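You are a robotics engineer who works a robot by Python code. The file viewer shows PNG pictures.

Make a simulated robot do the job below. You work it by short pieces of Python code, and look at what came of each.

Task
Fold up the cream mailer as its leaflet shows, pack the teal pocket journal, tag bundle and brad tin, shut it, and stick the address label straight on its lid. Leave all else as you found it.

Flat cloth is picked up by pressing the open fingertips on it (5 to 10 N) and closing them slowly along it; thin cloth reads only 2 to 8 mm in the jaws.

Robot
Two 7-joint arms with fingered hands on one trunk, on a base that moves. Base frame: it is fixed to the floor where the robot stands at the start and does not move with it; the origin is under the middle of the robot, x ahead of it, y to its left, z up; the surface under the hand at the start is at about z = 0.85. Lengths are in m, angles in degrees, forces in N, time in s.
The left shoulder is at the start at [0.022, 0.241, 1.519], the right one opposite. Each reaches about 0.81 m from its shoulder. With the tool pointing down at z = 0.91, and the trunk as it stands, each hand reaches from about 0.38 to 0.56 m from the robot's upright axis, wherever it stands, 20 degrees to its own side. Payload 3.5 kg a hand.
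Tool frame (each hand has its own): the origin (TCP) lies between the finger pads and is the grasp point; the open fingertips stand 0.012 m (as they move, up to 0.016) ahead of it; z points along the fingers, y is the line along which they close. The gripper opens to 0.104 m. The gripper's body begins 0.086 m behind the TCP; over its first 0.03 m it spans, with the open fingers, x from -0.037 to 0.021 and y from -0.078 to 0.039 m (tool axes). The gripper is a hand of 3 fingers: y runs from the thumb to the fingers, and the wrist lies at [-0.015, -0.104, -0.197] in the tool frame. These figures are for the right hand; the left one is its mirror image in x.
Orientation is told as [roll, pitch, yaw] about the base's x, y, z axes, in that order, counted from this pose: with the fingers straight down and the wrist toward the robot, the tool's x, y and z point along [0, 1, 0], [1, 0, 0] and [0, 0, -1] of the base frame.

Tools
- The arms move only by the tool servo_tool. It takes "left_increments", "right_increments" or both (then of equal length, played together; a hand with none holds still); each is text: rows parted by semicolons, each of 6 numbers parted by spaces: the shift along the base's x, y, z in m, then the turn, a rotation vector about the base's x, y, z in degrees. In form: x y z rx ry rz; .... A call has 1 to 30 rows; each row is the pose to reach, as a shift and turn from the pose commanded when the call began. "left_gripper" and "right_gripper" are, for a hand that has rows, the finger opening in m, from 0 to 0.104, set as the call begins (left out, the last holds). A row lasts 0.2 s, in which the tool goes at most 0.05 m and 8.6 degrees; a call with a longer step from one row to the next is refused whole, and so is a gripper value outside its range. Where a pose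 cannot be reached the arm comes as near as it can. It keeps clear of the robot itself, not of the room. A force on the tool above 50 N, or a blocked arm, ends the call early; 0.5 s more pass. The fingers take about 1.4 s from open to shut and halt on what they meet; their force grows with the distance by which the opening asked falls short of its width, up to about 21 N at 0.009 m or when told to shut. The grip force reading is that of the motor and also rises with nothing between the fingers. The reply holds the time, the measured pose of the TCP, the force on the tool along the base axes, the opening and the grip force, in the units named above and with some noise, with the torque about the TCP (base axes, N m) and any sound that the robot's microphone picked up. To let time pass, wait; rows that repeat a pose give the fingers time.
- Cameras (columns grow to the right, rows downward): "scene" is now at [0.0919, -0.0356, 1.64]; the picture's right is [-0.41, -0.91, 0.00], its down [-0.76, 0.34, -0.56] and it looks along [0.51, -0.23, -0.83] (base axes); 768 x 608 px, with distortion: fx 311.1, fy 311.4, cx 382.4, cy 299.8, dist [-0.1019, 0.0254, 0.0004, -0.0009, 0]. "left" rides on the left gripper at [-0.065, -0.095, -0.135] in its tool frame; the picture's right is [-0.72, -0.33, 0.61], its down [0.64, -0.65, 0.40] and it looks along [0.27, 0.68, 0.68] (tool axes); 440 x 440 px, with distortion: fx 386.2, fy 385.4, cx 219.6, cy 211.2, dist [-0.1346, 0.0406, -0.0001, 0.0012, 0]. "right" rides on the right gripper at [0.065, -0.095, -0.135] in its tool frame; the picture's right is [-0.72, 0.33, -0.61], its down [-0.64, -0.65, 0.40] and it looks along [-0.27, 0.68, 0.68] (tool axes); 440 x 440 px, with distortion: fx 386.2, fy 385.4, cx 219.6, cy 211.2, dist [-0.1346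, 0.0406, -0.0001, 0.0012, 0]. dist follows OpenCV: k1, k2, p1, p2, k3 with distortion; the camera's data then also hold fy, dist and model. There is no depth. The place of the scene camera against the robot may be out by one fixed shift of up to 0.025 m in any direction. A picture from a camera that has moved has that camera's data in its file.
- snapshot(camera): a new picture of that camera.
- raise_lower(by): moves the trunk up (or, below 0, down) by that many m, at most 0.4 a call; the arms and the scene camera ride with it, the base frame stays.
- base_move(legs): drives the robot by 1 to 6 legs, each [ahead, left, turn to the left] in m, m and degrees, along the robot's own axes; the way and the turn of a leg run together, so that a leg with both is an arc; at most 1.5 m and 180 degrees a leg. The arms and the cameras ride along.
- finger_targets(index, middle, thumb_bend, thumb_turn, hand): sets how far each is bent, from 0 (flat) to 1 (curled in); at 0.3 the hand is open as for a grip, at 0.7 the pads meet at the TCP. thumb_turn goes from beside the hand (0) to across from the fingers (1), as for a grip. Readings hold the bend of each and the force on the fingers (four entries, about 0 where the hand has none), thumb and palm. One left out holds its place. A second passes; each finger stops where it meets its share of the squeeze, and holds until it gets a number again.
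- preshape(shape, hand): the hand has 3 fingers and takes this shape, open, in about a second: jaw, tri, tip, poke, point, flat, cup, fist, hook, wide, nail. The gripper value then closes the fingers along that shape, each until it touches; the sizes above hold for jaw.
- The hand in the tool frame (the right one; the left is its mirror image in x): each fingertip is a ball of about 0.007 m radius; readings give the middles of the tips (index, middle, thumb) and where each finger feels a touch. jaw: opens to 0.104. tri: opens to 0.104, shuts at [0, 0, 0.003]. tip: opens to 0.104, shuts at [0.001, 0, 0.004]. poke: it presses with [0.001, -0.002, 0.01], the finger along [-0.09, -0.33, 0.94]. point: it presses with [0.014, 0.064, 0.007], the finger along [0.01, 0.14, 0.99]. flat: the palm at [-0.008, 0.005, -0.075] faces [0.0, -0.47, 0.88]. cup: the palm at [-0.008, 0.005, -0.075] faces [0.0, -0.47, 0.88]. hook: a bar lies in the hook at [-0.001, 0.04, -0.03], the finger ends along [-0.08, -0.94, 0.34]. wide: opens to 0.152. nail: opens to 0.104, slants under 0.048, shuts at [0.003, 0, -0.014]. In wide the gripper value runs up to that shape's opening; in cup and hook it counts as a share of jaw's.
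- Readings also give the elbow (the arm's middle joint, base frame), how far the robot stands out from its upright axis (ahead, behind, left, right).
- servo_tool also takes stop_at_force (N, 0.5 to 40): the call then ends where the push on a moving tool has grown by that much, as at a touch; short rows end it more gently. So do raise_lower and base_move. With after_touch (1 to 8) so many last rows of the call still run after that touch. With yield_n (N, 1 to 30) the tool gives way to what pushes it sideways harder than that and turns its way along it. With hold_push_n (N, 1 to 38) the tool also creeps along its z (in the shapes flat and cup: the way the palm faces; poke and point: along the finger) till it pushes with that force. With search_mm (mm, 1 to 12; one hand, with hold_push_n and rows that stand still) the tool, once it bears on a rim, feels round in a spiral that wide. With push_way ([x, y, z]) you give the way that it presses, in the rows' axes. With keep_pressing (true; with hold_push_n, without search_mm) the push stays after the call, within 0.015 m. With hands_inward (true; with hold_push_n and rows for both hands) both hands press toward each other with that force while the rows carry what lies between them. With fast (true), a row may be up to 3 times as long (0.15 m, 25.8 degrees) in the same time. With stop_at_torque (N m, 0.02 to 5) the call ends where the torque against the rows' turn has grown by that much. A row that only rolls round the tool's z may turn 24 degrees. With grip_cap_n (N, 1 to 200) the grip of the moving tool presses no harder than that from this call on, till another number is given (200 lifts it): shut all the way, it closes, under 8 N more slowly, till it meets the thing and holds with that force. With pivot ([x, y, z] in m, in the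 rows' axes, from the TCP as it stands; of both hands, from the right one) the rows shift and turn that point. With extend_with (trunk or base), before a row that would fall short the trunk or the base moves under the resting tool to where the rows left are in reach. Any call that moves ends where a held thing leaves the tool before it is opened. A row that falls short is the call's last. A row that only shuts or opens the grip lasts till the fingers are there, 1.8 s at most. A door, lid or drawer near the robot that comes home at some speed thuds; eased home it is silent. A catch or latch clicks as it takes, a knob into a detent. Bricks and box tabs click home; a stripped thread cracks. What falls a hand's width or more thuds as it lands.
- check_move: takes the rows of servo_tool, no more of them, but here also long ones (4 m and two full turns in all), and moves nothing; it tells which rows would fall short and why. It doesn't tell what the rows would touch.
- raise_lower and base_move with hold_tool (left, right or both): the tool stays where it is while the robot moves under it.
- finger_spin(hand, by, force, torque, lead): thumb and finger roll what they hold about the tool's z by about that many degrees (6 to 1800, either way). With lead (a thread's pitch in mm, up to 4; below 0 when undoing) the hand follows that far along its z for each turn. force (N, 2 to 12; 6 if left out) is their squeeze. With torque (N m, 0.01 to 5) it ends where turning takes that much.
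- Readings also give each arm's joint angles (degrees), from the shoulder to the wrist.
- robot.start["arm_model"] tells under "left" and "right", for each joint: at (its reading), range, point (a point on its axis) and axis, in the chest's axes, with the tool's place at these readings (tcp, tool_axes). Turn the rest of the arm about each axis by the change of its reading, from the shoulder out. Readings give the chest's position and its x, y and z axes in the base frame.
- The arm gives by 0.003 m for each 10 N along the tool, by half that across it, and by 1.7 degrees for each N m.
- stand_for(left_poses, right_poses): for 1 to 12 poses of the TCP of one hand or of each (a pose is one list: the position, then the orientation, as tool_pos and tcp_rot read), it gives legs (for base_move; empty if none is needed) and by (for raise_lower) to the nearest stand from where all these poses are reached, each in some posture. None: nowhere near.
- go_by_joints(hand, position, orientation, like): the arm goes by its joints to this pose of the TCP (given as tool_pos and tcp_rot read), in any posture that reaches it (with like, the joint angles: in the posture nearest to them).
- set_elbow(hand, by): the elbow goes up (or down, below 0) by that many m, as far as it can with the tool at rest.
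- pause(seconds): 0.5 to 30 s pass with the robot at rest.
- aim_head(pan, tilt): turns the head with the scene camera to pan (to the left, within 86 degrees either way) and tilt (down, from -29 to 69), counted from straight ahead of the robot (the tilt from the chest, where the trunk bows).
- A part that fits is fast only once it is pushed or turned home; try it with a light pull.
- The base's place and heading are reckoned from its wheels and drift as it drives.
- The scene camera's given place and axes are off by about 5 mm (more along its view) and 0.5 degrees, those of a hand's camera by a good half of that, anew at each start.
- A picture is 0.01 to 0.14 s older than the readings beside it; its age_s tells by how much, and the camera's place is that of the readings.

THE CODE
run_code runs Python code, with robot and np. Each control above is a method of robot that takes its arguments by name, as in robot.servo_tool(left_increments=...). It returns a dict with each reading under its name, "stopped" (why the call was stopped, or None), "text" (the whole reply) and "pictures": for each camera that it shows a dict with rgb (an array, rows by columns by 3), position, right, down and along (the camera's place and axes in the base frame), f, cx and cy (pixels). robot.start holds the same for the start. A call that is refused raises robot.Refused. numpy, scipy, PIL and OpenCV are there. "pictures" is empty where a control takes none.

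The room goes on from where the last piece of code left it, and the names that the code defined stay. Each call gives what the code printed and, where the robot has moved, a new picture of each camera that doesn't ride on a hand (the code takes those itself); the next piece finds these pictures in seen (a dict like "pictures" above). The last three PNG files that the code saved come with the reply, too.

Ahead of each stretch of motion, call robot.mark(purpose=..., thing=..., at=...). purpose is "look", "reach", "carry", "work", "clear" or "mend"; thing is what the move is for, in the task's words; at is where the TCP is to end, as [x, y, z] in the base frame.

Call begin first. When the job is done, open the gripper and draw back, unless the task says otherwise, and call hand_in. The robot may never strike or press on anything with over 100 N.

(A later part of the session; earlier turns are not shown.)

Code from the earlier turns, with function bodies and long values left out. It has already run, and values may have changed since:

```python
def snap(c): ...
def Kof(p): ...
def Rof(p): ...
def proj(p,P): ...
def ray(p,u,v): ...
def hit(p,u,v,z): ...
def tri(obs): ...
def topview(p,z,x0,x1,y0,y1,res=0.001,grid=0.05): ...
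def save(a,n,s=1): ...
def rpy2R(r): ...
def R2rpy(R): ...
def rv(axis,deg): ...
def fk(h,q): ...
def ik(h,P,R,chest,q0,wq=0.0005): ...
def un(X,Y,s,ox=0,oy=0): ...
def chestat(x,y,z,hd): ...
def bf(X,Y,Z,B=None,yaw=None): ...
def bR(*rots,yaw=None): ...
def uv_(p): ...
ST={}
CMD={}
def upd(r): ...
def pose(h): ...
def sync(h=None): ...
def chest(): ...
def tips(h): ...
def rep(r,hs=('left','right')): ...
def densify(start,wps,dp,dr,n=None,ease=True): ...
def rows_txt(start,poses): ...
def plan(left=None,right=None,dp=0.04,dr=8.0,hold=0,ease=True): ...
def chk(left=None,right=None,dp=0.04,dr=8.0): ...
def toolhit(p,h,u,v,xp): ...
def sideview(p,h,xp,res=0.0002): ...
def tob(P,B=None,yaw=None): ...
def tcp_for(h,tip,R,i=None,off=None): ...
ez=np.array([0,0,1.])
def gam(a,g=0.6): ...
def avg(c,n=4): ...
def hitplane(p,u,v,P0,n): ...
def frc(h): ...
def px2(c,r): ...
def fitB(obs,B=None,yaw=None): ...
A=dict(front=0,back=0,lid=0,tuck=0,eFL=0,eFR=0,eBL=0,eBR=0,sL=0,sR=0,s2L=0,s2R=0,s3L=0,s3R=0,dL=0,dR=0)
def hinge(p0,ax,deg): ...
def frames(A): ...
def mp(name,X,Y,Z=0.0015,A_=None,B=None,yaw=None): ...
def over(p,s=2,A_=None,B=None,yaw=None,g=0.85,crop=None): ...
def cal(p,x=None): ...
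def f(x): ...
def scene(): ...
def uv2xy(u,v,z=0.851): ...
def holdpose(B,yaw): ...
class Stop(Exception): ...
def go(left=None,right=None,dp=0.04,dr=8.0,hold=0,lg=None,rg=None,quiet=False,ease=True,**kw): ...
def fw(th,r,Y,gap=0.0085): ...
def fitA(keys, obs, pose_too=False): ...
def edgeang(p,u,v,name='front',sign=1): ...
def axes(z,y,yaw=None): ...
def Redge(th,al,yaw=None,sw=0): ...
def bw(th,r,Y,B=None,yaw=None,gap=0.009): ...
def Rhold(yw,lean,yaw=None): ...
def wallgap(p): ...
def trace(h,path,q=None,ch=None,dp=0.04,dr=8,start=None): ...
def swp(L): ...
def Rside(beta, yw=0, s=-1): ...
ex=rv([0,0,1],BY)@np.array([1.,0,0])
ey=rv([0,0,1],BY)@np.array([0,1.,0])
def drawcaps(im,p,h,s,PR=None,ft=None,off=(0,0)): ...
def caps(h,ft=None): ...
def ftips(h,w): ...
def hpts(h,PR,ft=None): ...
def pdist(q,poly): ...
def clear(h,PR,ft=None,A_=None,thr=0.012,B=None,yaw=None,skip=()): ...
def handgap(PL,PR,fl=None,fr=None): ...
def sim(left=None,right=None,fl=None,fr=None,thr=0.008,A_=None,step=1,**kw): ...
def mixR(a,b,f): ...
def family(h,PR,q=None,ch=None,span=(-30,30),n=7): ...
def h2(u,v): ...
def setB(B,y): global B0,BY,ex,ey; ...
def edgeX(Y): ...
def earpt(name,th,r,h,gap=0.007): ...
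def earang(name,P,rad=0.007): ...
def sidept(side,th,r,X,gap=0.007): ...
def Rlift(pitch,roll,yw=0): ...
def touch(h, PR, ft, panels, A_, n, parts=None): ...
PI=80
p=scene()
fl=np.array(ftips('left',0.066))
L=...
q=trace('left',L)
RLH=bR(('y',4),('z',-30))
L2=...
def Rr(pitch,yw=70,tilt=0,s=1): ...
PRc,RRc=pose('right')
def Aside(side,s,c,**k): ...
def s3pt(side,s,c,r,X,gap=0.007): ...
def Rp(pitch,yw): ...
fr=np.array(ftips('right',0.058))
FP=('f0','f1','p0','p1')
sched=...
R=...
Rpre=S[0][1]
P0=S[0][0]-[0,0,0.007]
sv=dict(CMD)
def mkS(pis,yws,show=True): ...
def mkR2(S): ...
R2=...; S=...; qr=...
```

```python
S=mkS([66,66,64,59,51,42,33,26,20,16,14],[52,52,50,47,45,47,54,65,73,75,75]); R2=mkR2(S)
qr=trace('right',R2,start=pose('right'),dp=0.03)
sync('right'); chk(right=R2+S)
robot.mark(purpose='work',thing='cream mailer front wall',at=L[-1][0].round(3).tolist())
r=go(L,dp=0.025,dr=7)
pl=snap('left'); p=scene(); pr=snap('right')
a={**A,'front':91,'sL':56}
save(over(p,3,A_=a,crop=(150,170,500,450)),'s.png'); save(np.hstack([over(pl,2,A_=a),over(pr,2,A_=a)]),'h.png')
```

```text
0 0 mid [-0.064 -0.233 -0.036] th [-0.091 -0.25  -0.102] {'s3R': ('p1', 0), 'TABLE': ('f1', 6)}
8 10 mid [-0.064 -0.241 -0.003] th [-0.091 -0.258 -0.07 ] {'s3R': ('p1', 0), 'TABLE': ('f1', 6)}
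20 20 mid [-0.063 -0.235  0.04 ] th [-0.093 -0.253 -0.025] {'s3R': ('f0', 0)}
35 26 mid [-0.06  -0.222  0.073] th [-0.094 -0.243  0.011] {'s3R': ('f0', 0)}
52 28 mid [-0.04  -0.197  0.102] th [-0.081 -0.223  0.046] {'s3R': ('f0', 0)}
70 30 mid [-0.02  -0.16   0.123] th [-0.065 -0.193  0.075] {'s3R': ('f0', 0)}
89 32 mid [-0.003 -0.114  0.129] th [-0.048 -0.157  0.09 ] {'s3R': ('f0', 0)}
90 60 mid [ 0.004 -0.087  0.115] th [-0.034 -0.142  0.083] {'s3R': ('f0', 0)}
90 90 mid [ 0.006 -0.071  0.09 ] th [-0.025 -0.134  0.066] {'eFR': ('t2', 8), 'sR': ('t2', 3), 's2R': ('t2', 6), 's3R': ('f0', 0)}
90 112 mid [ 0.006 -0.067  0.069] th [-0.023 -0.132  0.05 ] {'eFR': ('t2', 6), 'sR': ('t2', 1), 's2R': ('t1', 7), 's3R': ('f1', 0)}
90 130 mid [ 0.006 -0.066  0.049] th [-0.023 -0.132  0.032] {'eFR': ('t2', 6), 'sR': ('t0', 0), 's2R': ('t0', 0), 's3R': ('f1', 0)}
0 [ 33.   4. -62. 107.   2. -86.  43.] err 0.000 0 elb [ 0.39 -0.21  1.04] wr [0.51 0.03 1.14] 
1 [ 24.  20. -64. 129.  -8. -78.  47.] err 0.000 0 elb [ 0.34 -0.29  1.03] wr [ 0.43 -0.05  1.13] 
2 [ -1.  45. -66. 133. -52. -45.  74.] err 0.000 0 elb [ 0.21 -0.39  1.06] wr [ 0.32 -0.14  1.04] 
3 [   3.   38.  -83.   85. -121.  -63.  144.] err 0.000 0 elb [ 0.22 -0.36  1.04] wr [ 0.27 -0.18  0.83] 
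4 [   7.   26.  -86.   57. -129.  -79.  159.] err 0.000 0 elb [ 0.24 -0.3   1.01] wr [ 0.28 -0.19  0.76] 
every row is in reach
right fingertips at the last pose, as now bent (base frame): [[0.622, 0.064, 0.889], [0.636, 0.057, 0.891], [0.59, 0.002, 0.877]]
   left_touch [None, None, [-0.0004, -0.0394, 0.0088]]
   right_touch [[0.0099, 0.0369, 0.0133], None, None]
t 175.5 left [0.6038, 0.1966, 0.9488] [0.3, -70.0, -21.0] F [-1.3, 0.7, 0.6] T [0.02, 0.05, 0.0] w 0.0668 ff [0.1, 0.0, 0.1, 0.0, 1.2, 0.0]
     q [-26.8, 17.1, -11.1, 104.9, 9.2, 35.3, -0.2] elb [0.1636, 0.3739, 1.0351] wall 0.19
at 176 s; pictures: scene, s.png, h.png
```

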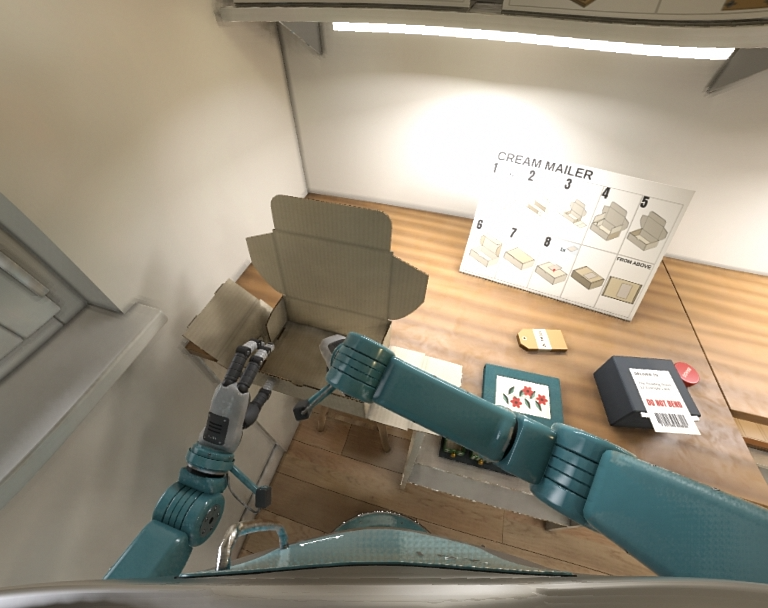

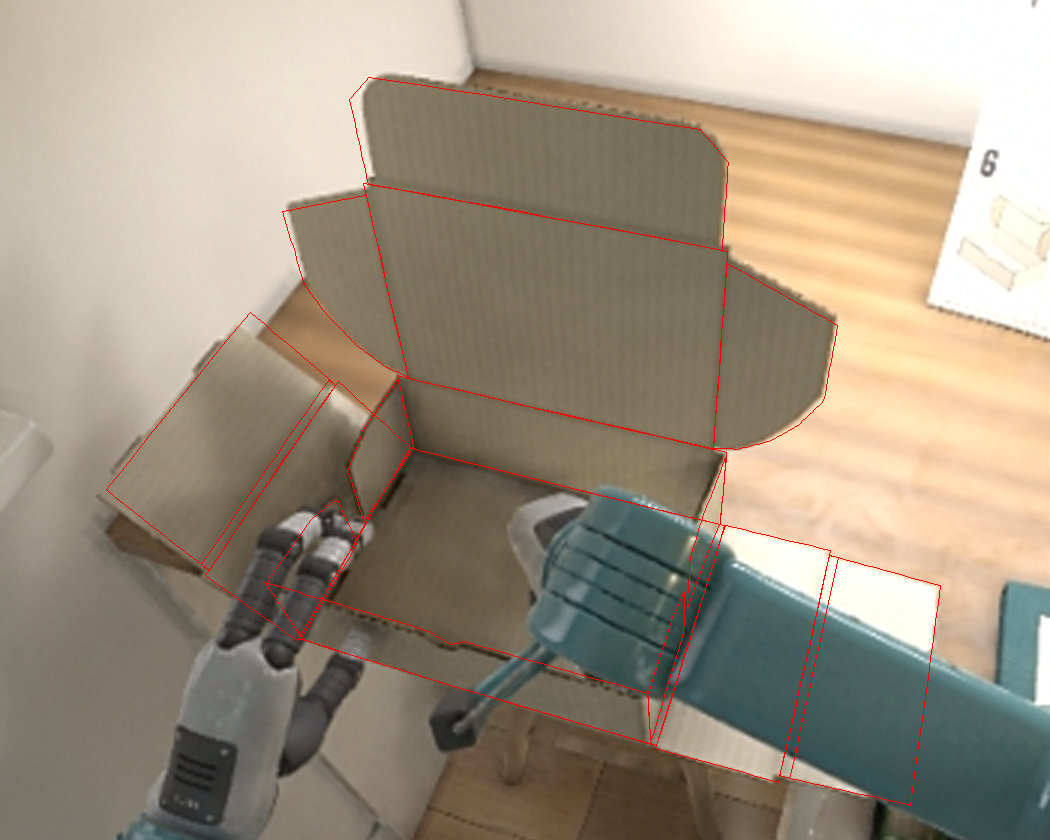

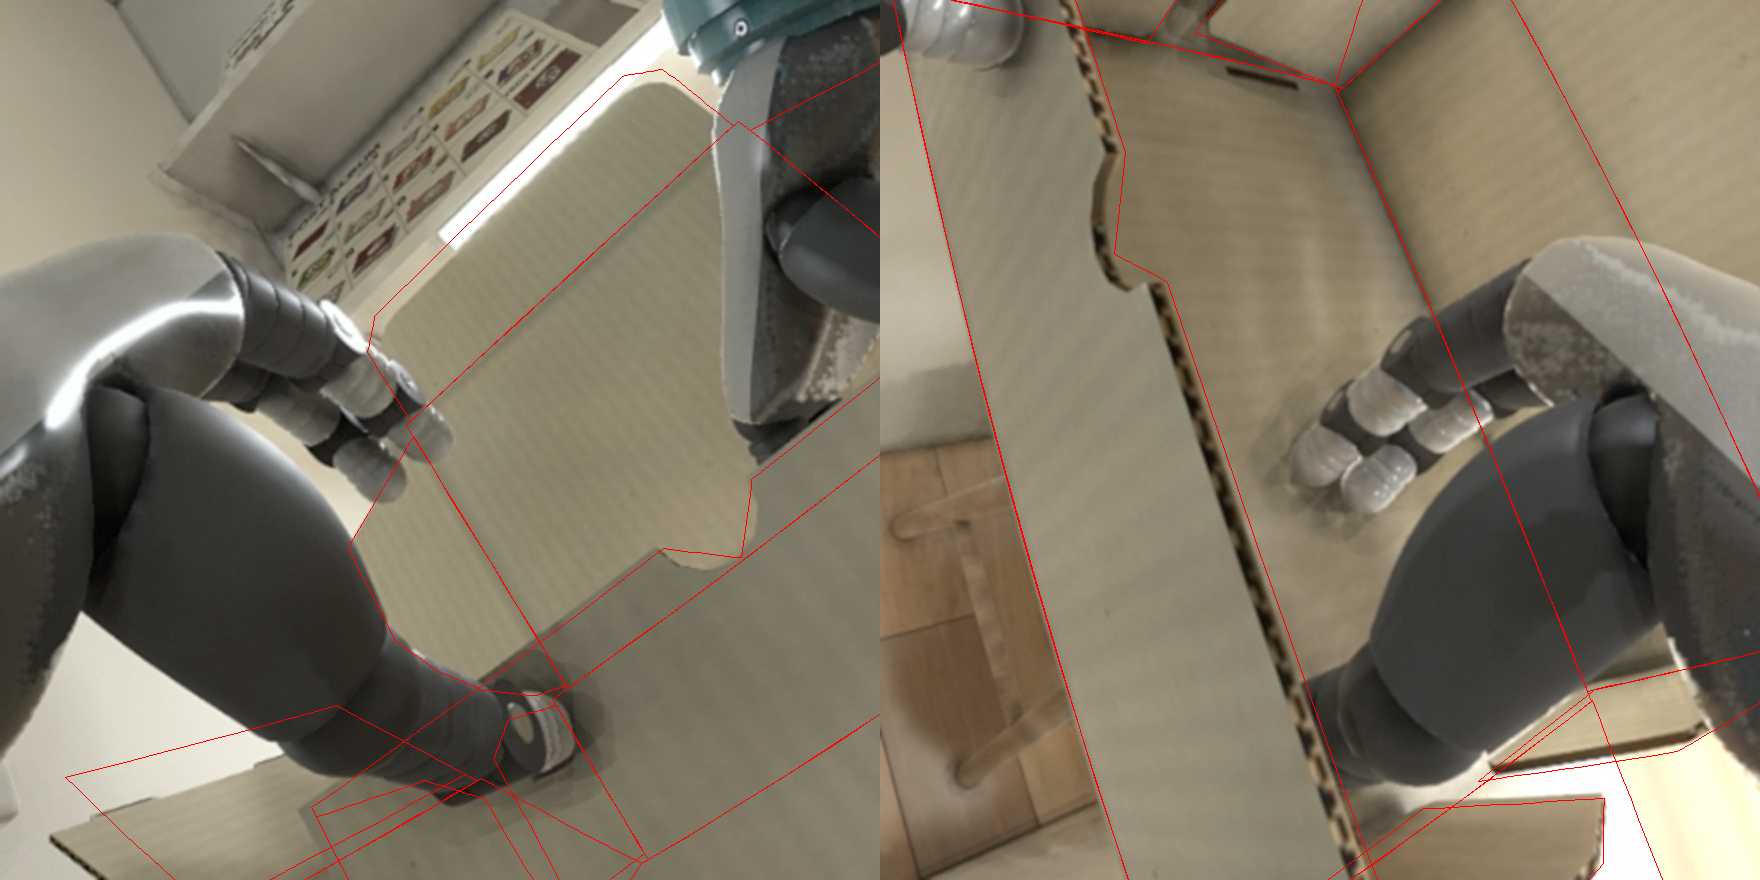

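```python
A.update(sL=50,front=78)
RLH=bR(('y',4),('z',-18))
L2=[tcp_for('left',bf(-0.109,0.052,0.070),Rlift(64,0),off=fl[2]),tcp_for('left',bf(-0.103,0.055,0.098),Rlift(44,0,-3),off=fl[2]),(bf(-0.032,0.052,0.104),Rlift(16,0,-10)),(bf(-0.022,0.05,0.075),mixR(Rlift(16,0,-10),RLH,0.6)),(bf(-0.022,0.05,0.021),RLH)]
sync('right'); PRc,RRc=pose('right'); R2=mkR2(S)
sim(L2,R2,fl=fl,fr=fr,dp=0.035,dr=7.0,thr=0.012); trace('left',L2)
robot.mark(purpose='reach',thing='cream mailer right side wall',at=R2[-1][0].round(3).tolist())
r=go(L2,R2,dp=0.035,dr=7.0)
sync()
print(tob(tips('left')[0]),tob(tips('left')[1]),tob(tips('left')[2]),tob(tips('right')[1]))
pl=snap('left'); p=scene(); pr=snap('right')
save(over(p,3,crop=(150,170,560,500)),'s.png'); save(np.hstack([over(pl,2),over(pr,2)]),'h.png')
```

```text
0 L[-0.079  0.05   0.099] {'front': ('t2', -7)} R[-0.027 -0.052  0.022] {'base': ('f1', 6), 'TABLE': ('f1', 9)}  
1 L[-0.088  0.051  0.104] {'front': ('t2', -2)} R[-0.027 -0.052  0.037] {}  
2 L[-0.092  0.052  0.111] {'front': ('t2', 3)} R[-0.027 -0.052  0.063] {}  
3 L[-0.086  0.053  0.117] {'front': ('t2', 4)} R[-0.028 -0.054  0.095] {}  
4 L[-0.081  0.053  0.123] {'front': ('t2', 10)} R[-0.036 -0.084  0.107] {}  
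5 L[-0.074  0.054  0.128] {} R[-0.045 -0.114  0.12 ] {}  
6 L[-0.065  0.053  0.123] {} R[-0.06  -0.141  0.11 ] {}  
7 L[-0.056  0.053  0.117] {'front': ('t2', 12)} R[-0.075 -0.169  0.099] {}  
8 L[-0.046  0.053  0.112] {} R[-0.09  -0.197  0.088] {}  
9 L[-0.037  0.052  0.107] {} R[-0.101 -0.211  0.063] {}  
10 L[-0.03   0.052  0.098] {} R[-0.109 -0.221  0.032] {}  
11 L[-0.025  0.051  0.084] {} R[-0.117 -0.23   0.001] {}  
12 L[-0.022  0.05   0.064] {} R[-0.124 -0.239 -0.029] {}  
13 L[-0.022  0.05   0.04 ] {} R[-0.12  -0.24  -0.054] {}  
14 L[-0.022  0.05   0.026] {'base': ('f0', 9), 'TABLE': ('f0', 12)} R[-0.115 -0.24  -0.069] {}  
15 L[-0.022  0.05   0.021] {'base': ('f0', 4), 'TABLE': ('f0', 7)} R[-0.114 -0.24  -0.074] {}  
0 [-33.  19.  -9. 114.  10.  26.   0.] err 0.000 0 elb [0.14 0.39 1.05] wr [0.39 0.3  0.95] wall 0.186 0.180
1 [-29.  24.  -5. 133.  14. -15.   3.] err 0.000 0 elb [0.16 0.41 1.05] wr [0.42 0.3  1.05] wall 0.158 0.169
2 [ -0.  30. -15. 128.  25. -60.   6.] err 0.000 0 elb [0.3  0.42 1.03] wr [0.52 0.27 1.12] wall 0.094 0.182
3 [ 11.  29. -21. 119.  30. -71.   2.] err 0.000 0 elb [0.35 0.41 1.03] wr [0.57 0.26 1.12] wall 0.087 0.182
4 [ 14.  27. -26. 108.  31. -71.  -2.] err 0.000 0 elb [0.37 0.4  1.03] wr [0.59 0.24 1.08] wall 0.094 0.165
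!! right off by 0.0098
t 180.1 left [0.6527, 0.177, 0.871] [0.6, 4.4, -39.3] F [0.7, -0.3, -0.1] T [-0.02, 0.02, 0.01] w 0.0668 ff [0.0, 0.0, 0.0, 0.0, 0.1, 0.0]
     q [14.2, 26.8, -25.7, 108.4, 30.3, -71.8, -2.4] elb [0.3643, 0.3984, 1.0286] wall 0.09
t 180.1 right [0.4629, -0.0628, 0.7672] [-0.5, -64.3, 30.9] F [0.2, -0.2, 0.2] T [-0.01, 0.02, 0.02] w 0.0575 ff [0.0, 0.0, 0.0, 0.1, 0.1, 0.0]
     q [3.2, 24.6, -78.6, 55.5, -134.4, -76.0, 160.8] elb [0.2287, -0.2975, 1.0126] 
[0.01096198 0.03297251 0.01349519] [0.01589593 0.04904257 0.01278864] [-0.06338925  0.0628165   0.02010428] [-0.09322782 -0.2329452  -0.05170218]
at 180 s; pictures: scene, s.png, h.png
```

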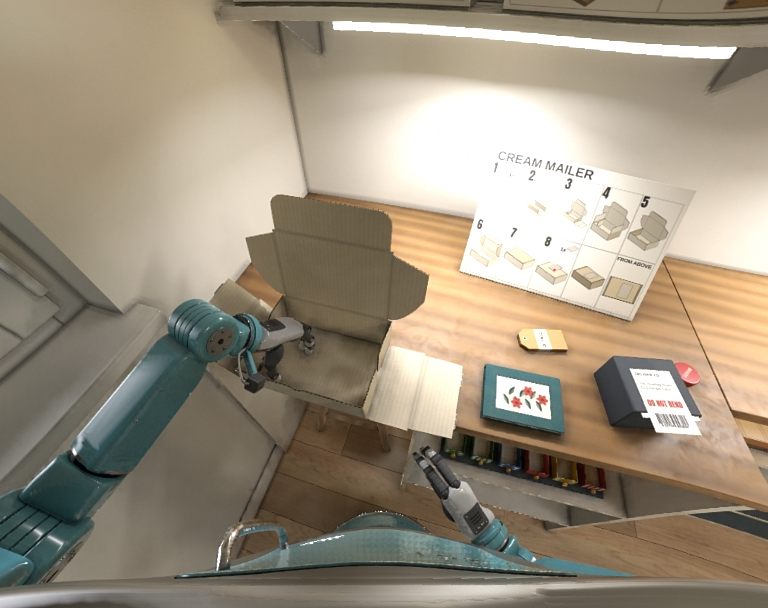

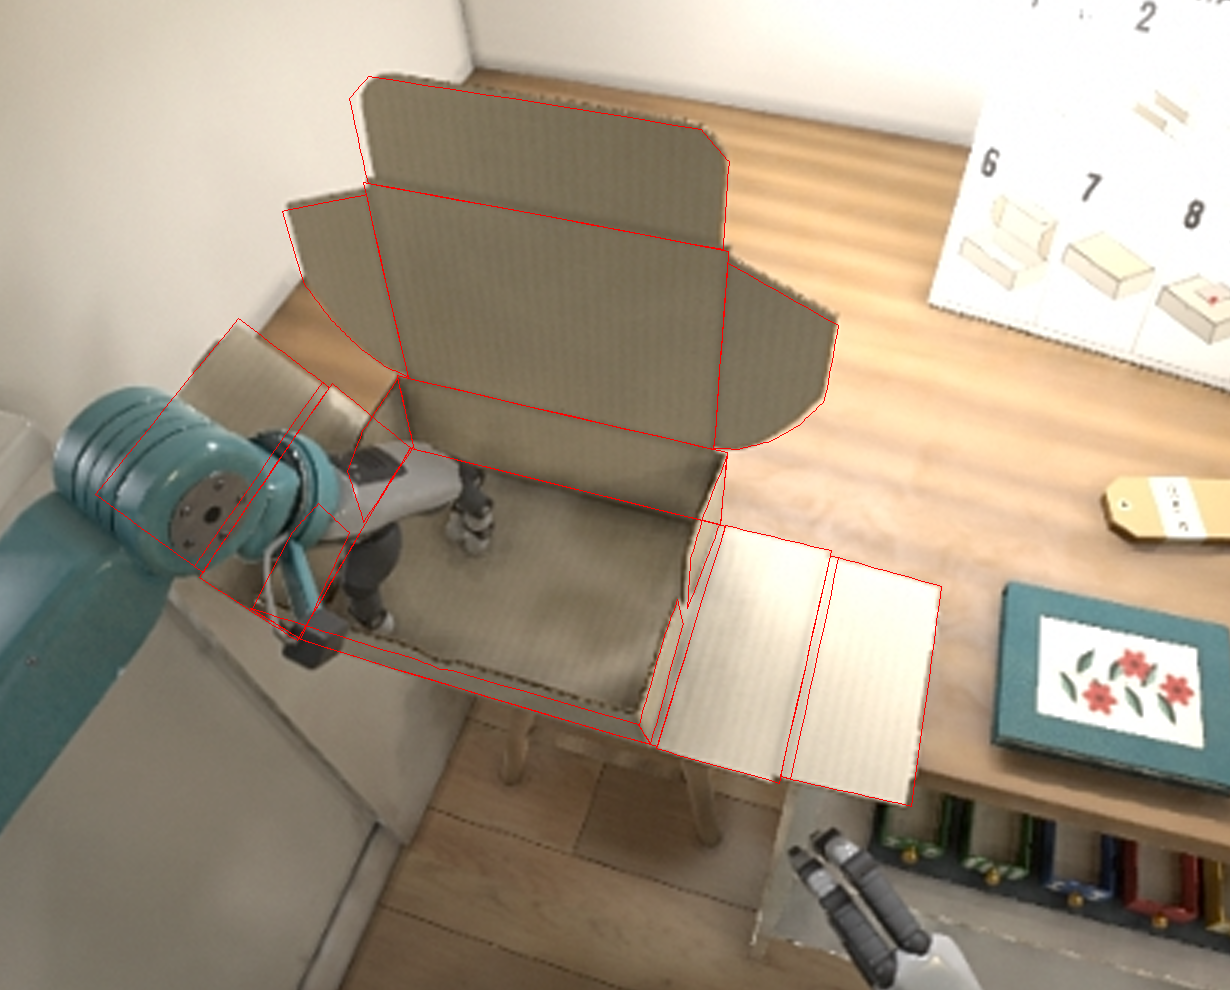

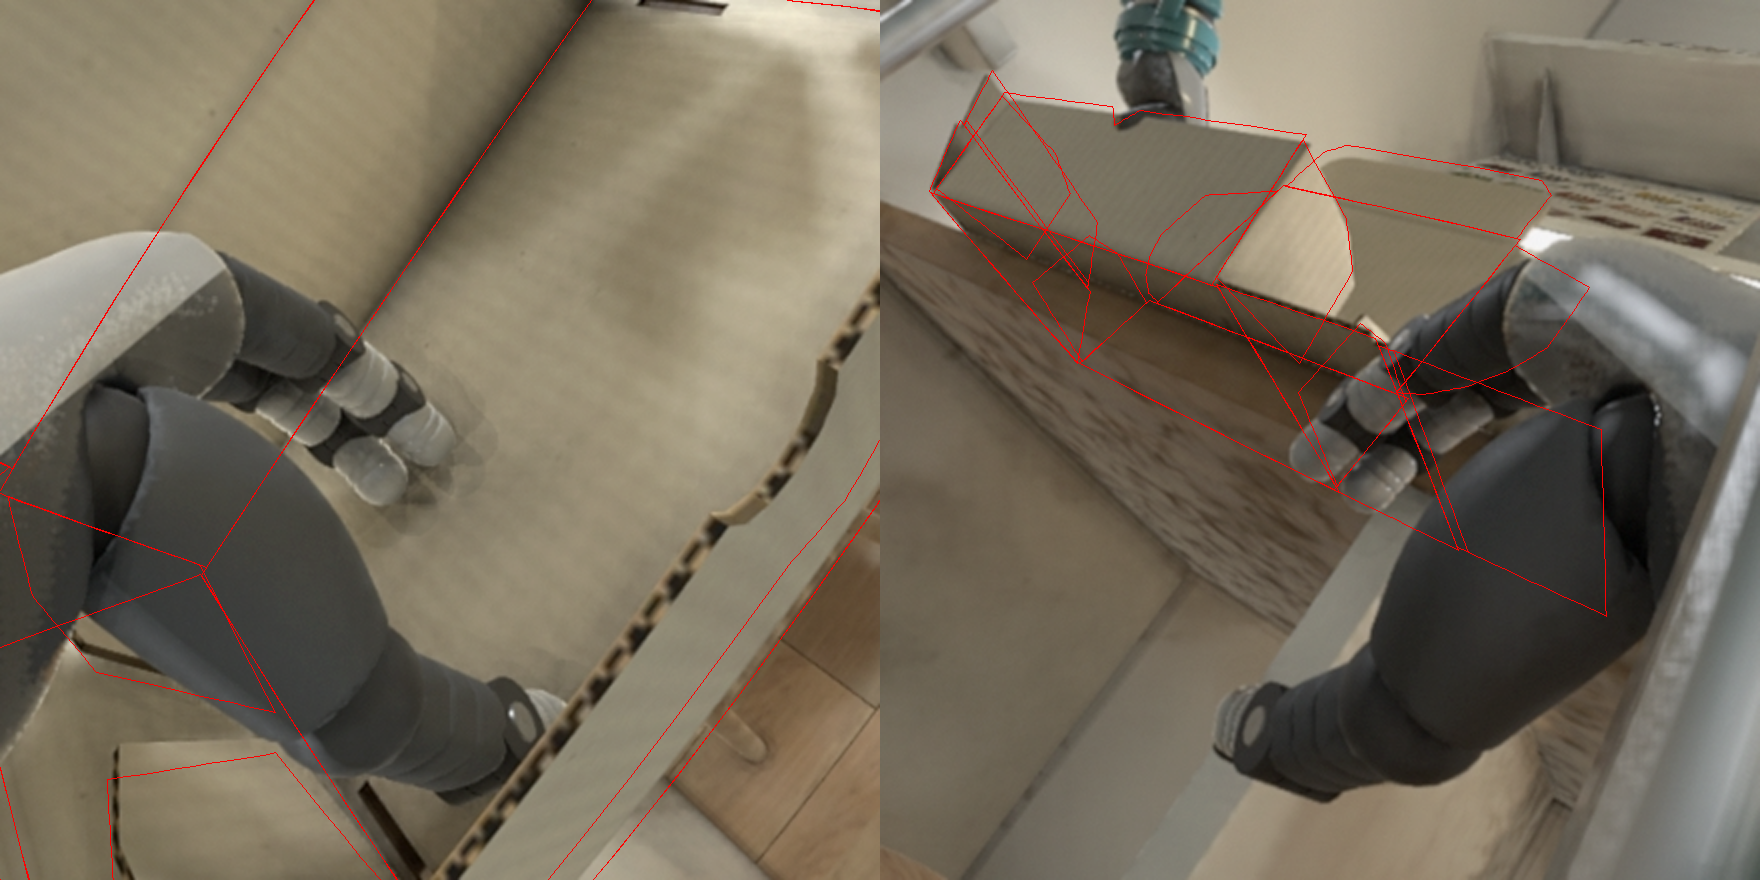

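```python
A.update(front=83)
print('edge',tob(hit(p,456.7,426.5,0.851)).round(3),tob(hit(p,540,448.5,0.851)).round(3))
robot.mark(purpose='work',thing='cream mailer base (hold down)',at=(CMD['left'][0]-[0,0,0.006]).round(3).tolist())
r=go(left=[(CMD['left'][0]-[0,0,0.005],CMD['left'][1])],hold=2,hold_push_n=14,keep_pressing=True)
S0=[(S[0][0]-[0,0,0.012],S[0][1])]
robot.mark(purpose='work',thing='cream mailer right side wall',at=S[4][0].round(3).tolist())
r=go(right=S0+S[:5],dp=0.018,dr=5)
pl=snap('left'); p=scene(); pr=snap('right'); a=Aside('R',52,28)
save(over(p,3,A_=a,crop=(150,170,560,500)),'s.png'); save(np.hstack([over(pl,2,A_=a),over(pr,2,A_=a)]),'h.png')
```

```text
edge [-0.053 -0.277 -0.   ] [-0.055 -0.425  0.   ]
   left_mean force [-1.68, 0.97, 14.94]
   left_touch [[-0.0097, 0.041, 0.0107], [0.007, 0.0394, 0.012], None]
   right_mean force [-0.38, 0.33, -0.01]
t 181.2 left [0.6557, 0.1742, 0.8664] [0.5, 2.7, -39.3] F [-2.9, 2.4, 14.9] T [-0.44, -0.38, -0.04] w 0.0654 ff [13.0, 1.5, 0.1, 0.0, 0.0, 0.0]
     q [13.2, 26.8, -25.5, 107.6, 30.3, -68.7, -3.2] elb [0.3617, 0.3977, 1.0298] wall 0.10
   left_touch [[-0.0093, 0.0421, 0.0122], [0.0072, 0.0385, 0.0119], None]
   right_touch [[0.0101, 0.0411, 0.0053], None, None]
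t 185.2 right [0.5175, -0.0495, 0.9274] [0.1, -51.4, 23.7] F [-1.0, -0.6, 0.0] T [0.0, -0.01, -0.02] w 0.0564 ff [1.1, 0.0, 0.1, 0.1, 0.1, 0.0]
     q [-6.7, 42.0, -59.6, 119.3, -93.6, -37.5, 108.7] elb [0.1857, -0.3778, 1.0595]
at 185 s; pictures: scene, s.png, h.png
```

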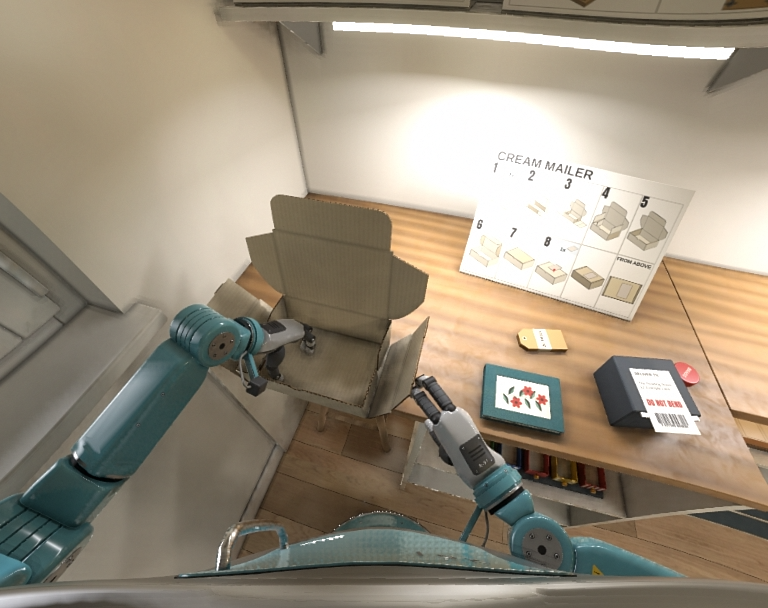

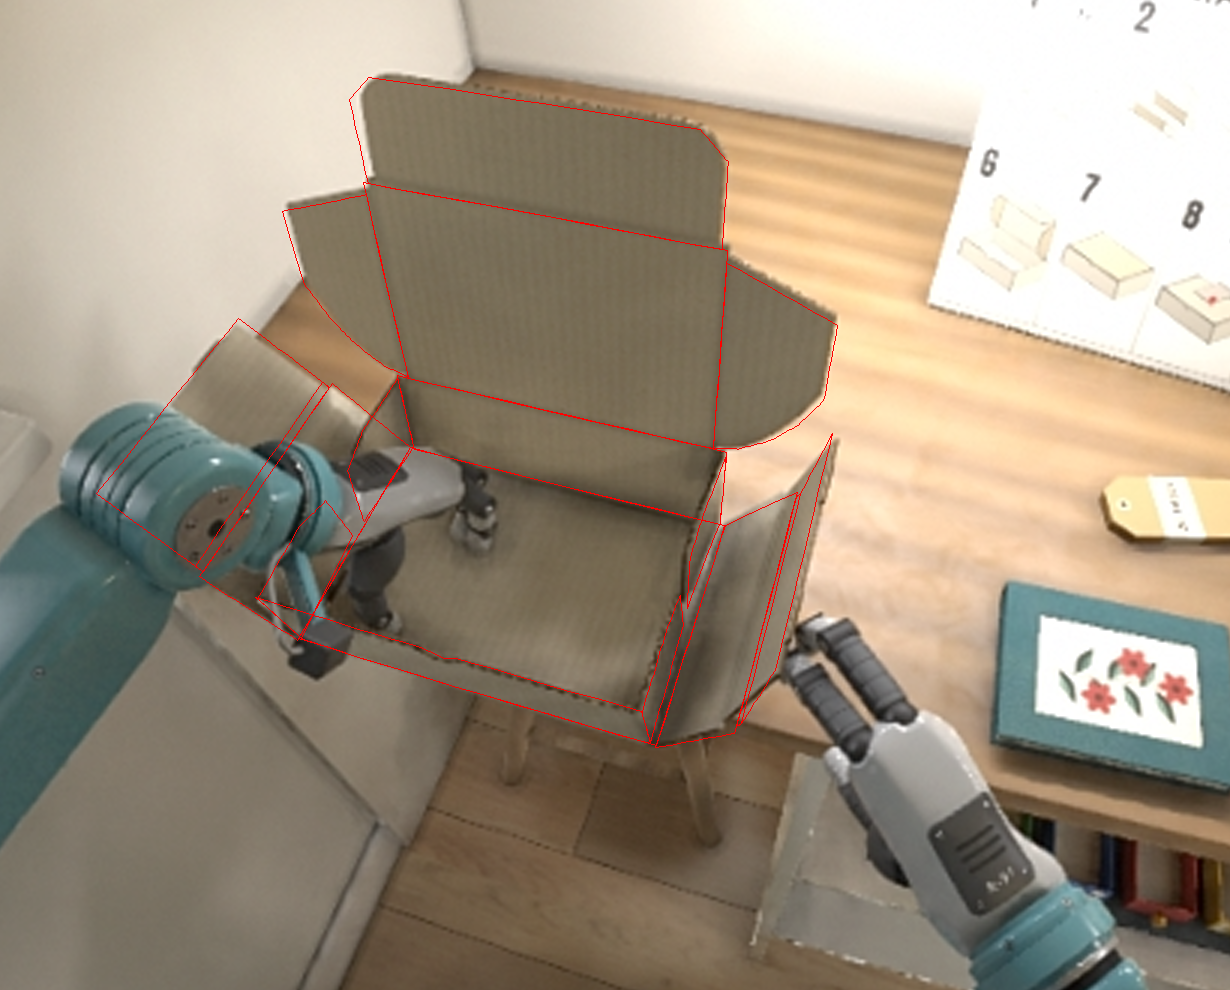

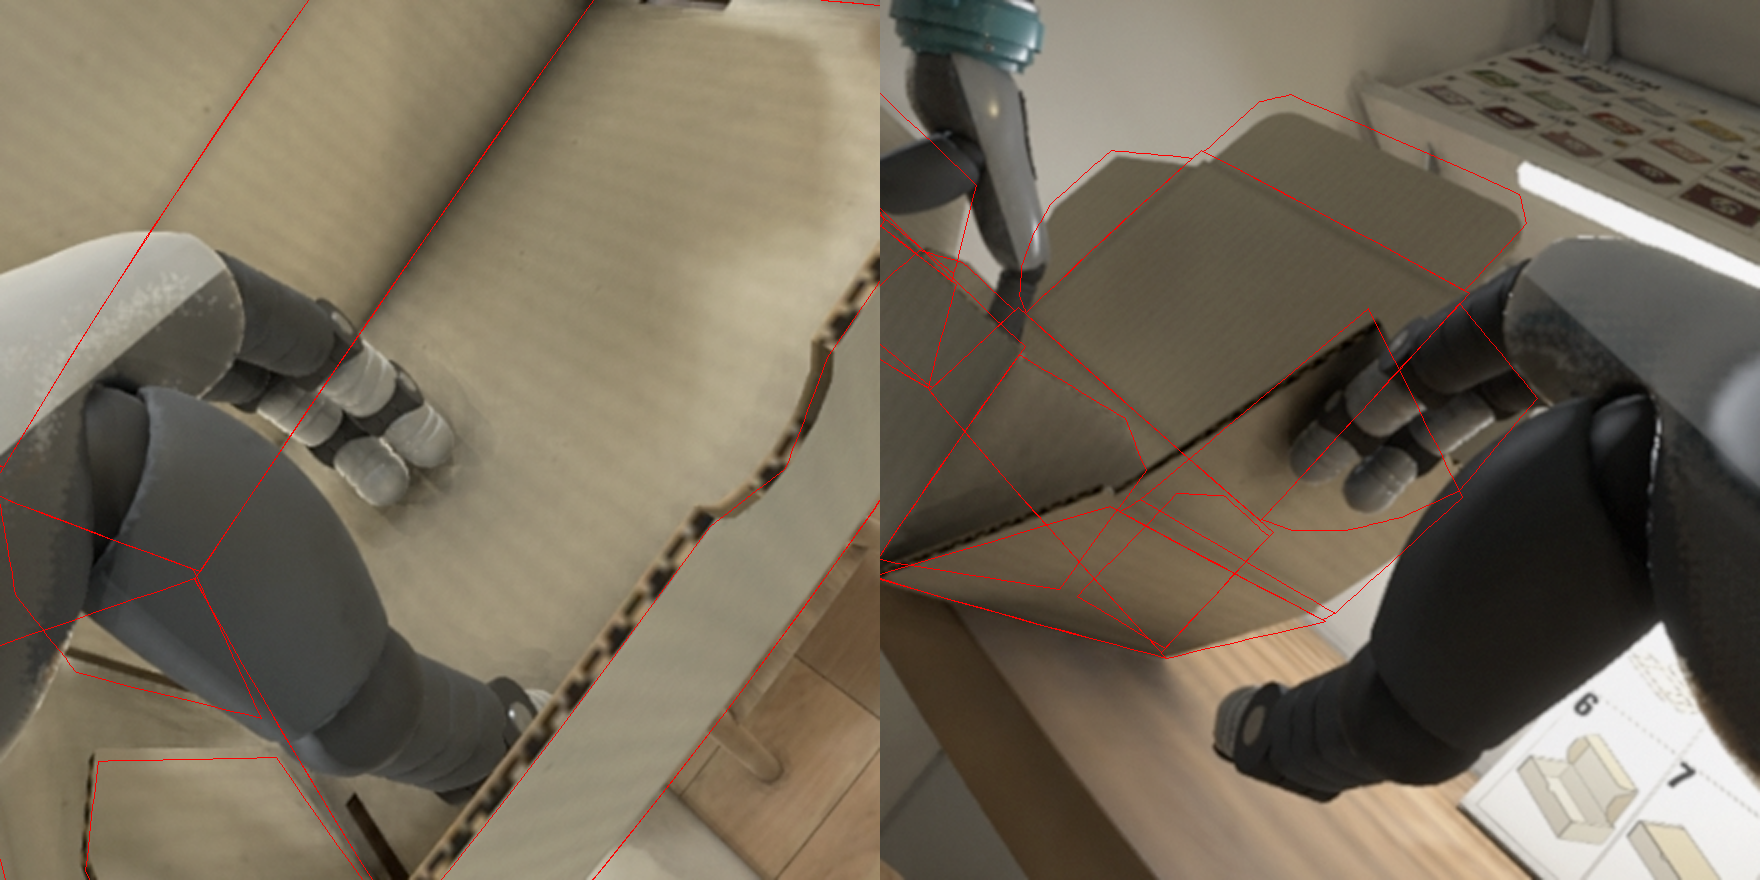

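```python
robot.mark(purpose='work',thing='cream mailer right roll flap',at=S[8][0].round(3).tolist())
r=go(right=S[5:9],dp=0.018,dr=5)
pl=snap('left'); p=scene(); pr=snap('right'); a=Aside('R',90,90)
print(ST['right_fingertips'])
save(over(p,3,A_=a,crop=(150,170,560,500)),'s.png'); save(np.hstack([over(pl,2,A_=a),over(pr,2,A_=a)]),'h.png')
```

```text
left_touch [[-0.0105, 0.0427, 0.0118], [0.007, 0.0406, 0.012], None]
   right_touch [[0.0105, 0.0387, 0.0134], None, None]
t 188.2 right [0.6052, 0.0317, 0.935] [0.0, -20.1, 51.7] F [-0.9, -1.8, 2.5] T [0.09, -0.05, 0.03] w 0.057 ff [2.2, 0.1, 0.0, 0.1, 0.1, 0.0]
     q [49.1, 35.0, -82.4, 113.9, 19.4, -35.8, 36.5] elb [0.4104, -0.3669, 1.1117] 
[[0.0059, 0.0345, 0.0052], [-0.0111, 0.0375, 0.004], [-0.0059, -0.0367, 0.0017]]
at 188 s; pictures: scene, s.png, h.png
```

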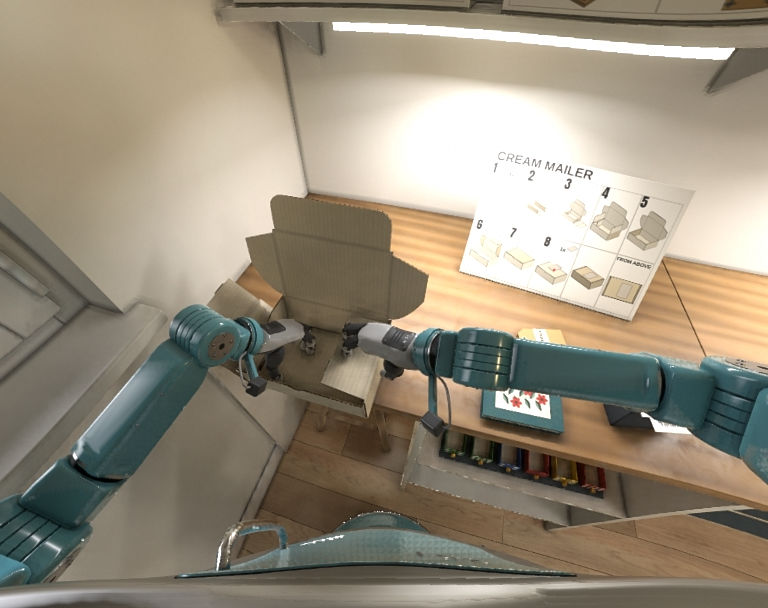

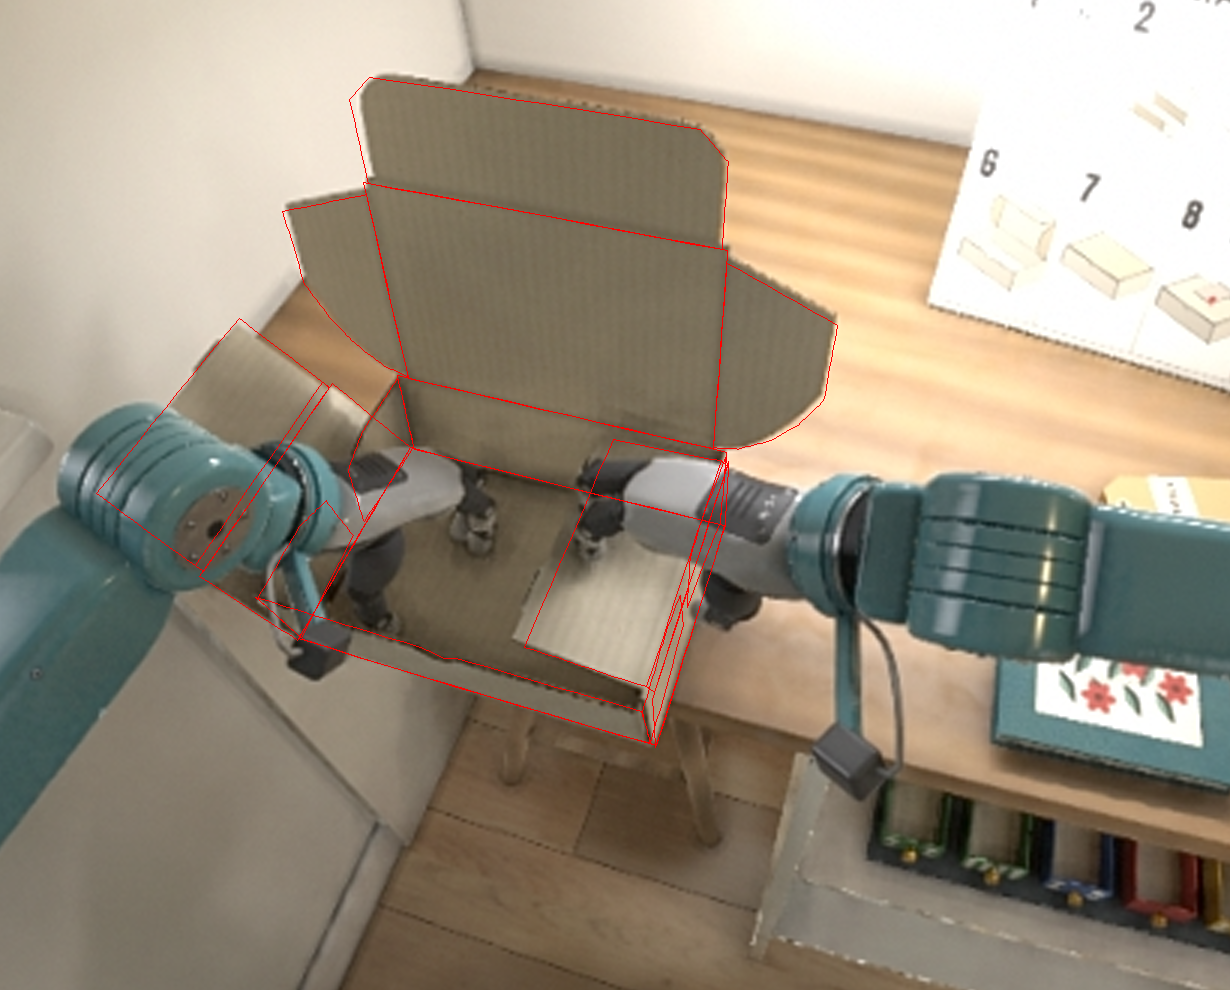

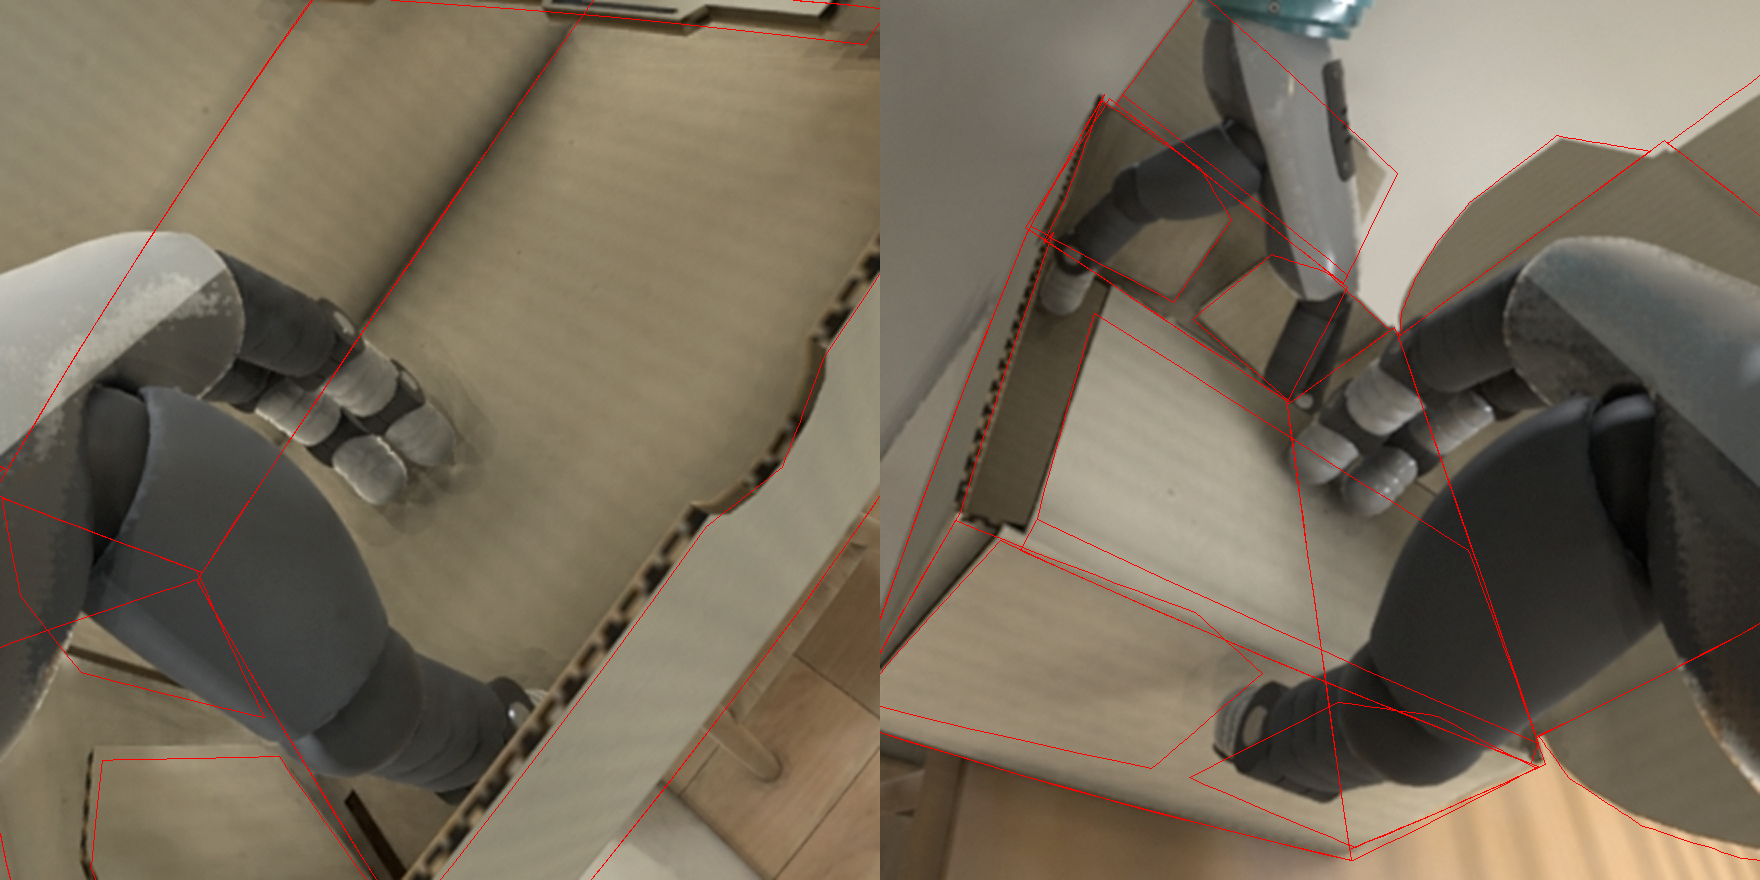

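```python
robot.mark(purpose='work',thing='cream mailer right roll flap',at=S[10][0].round(3).tolist())
r=go(right=S[9:],dp=0.012,dr=4)
pl=snap('left'); p=scene(); pr=snap('right'); a=Aside('R',90,130)
print(ST['right_fingertips'],[tob(x).round(3) for x in tips('right')])
save(over(p,3,A_=a,crop=(150,170,560,500)),'s.png'); save(np.hstack([over(pl,2,A_=a),over(pr,2,A_=a)]),'h.png')
```

```text
left_touch [[-0.0099, 0.043, 0.0114], [0.0073, 0.0397, 0.0118], None]
   right_touch [[0.0055, 0.031, 0.0085], [-0.0139, 0.0381, 0.0129], None]
t 189.5 right [0.6073, 0.0338, 0.8978] [-0.1, -14.3, 53.8] F [0.2, 1.7, 2.6] T [0.07, -0.05, 0.02] w 0.0579 ff [0.8, 1.5, 0.0, 0.0, 0.0, 0.0]
     q [52.7, 31.2, -87.8, 106.6, 25.1, -35.0, 33.2] elb [0.4257, -0.3482, 1.1206] 
[[0.0056, 0.0357, 0.0052], [-0.0105, 0.0376, 0.0048], [-0.0059, -0.0367, 0.0017]] [array([-0.011, -0.063,  0.051]), array([ 0.005, -0.066,  0.051]), array([-0.018, -0.135,  0.036])]
at 190 s; pictures: scene, s.png, h.png
```

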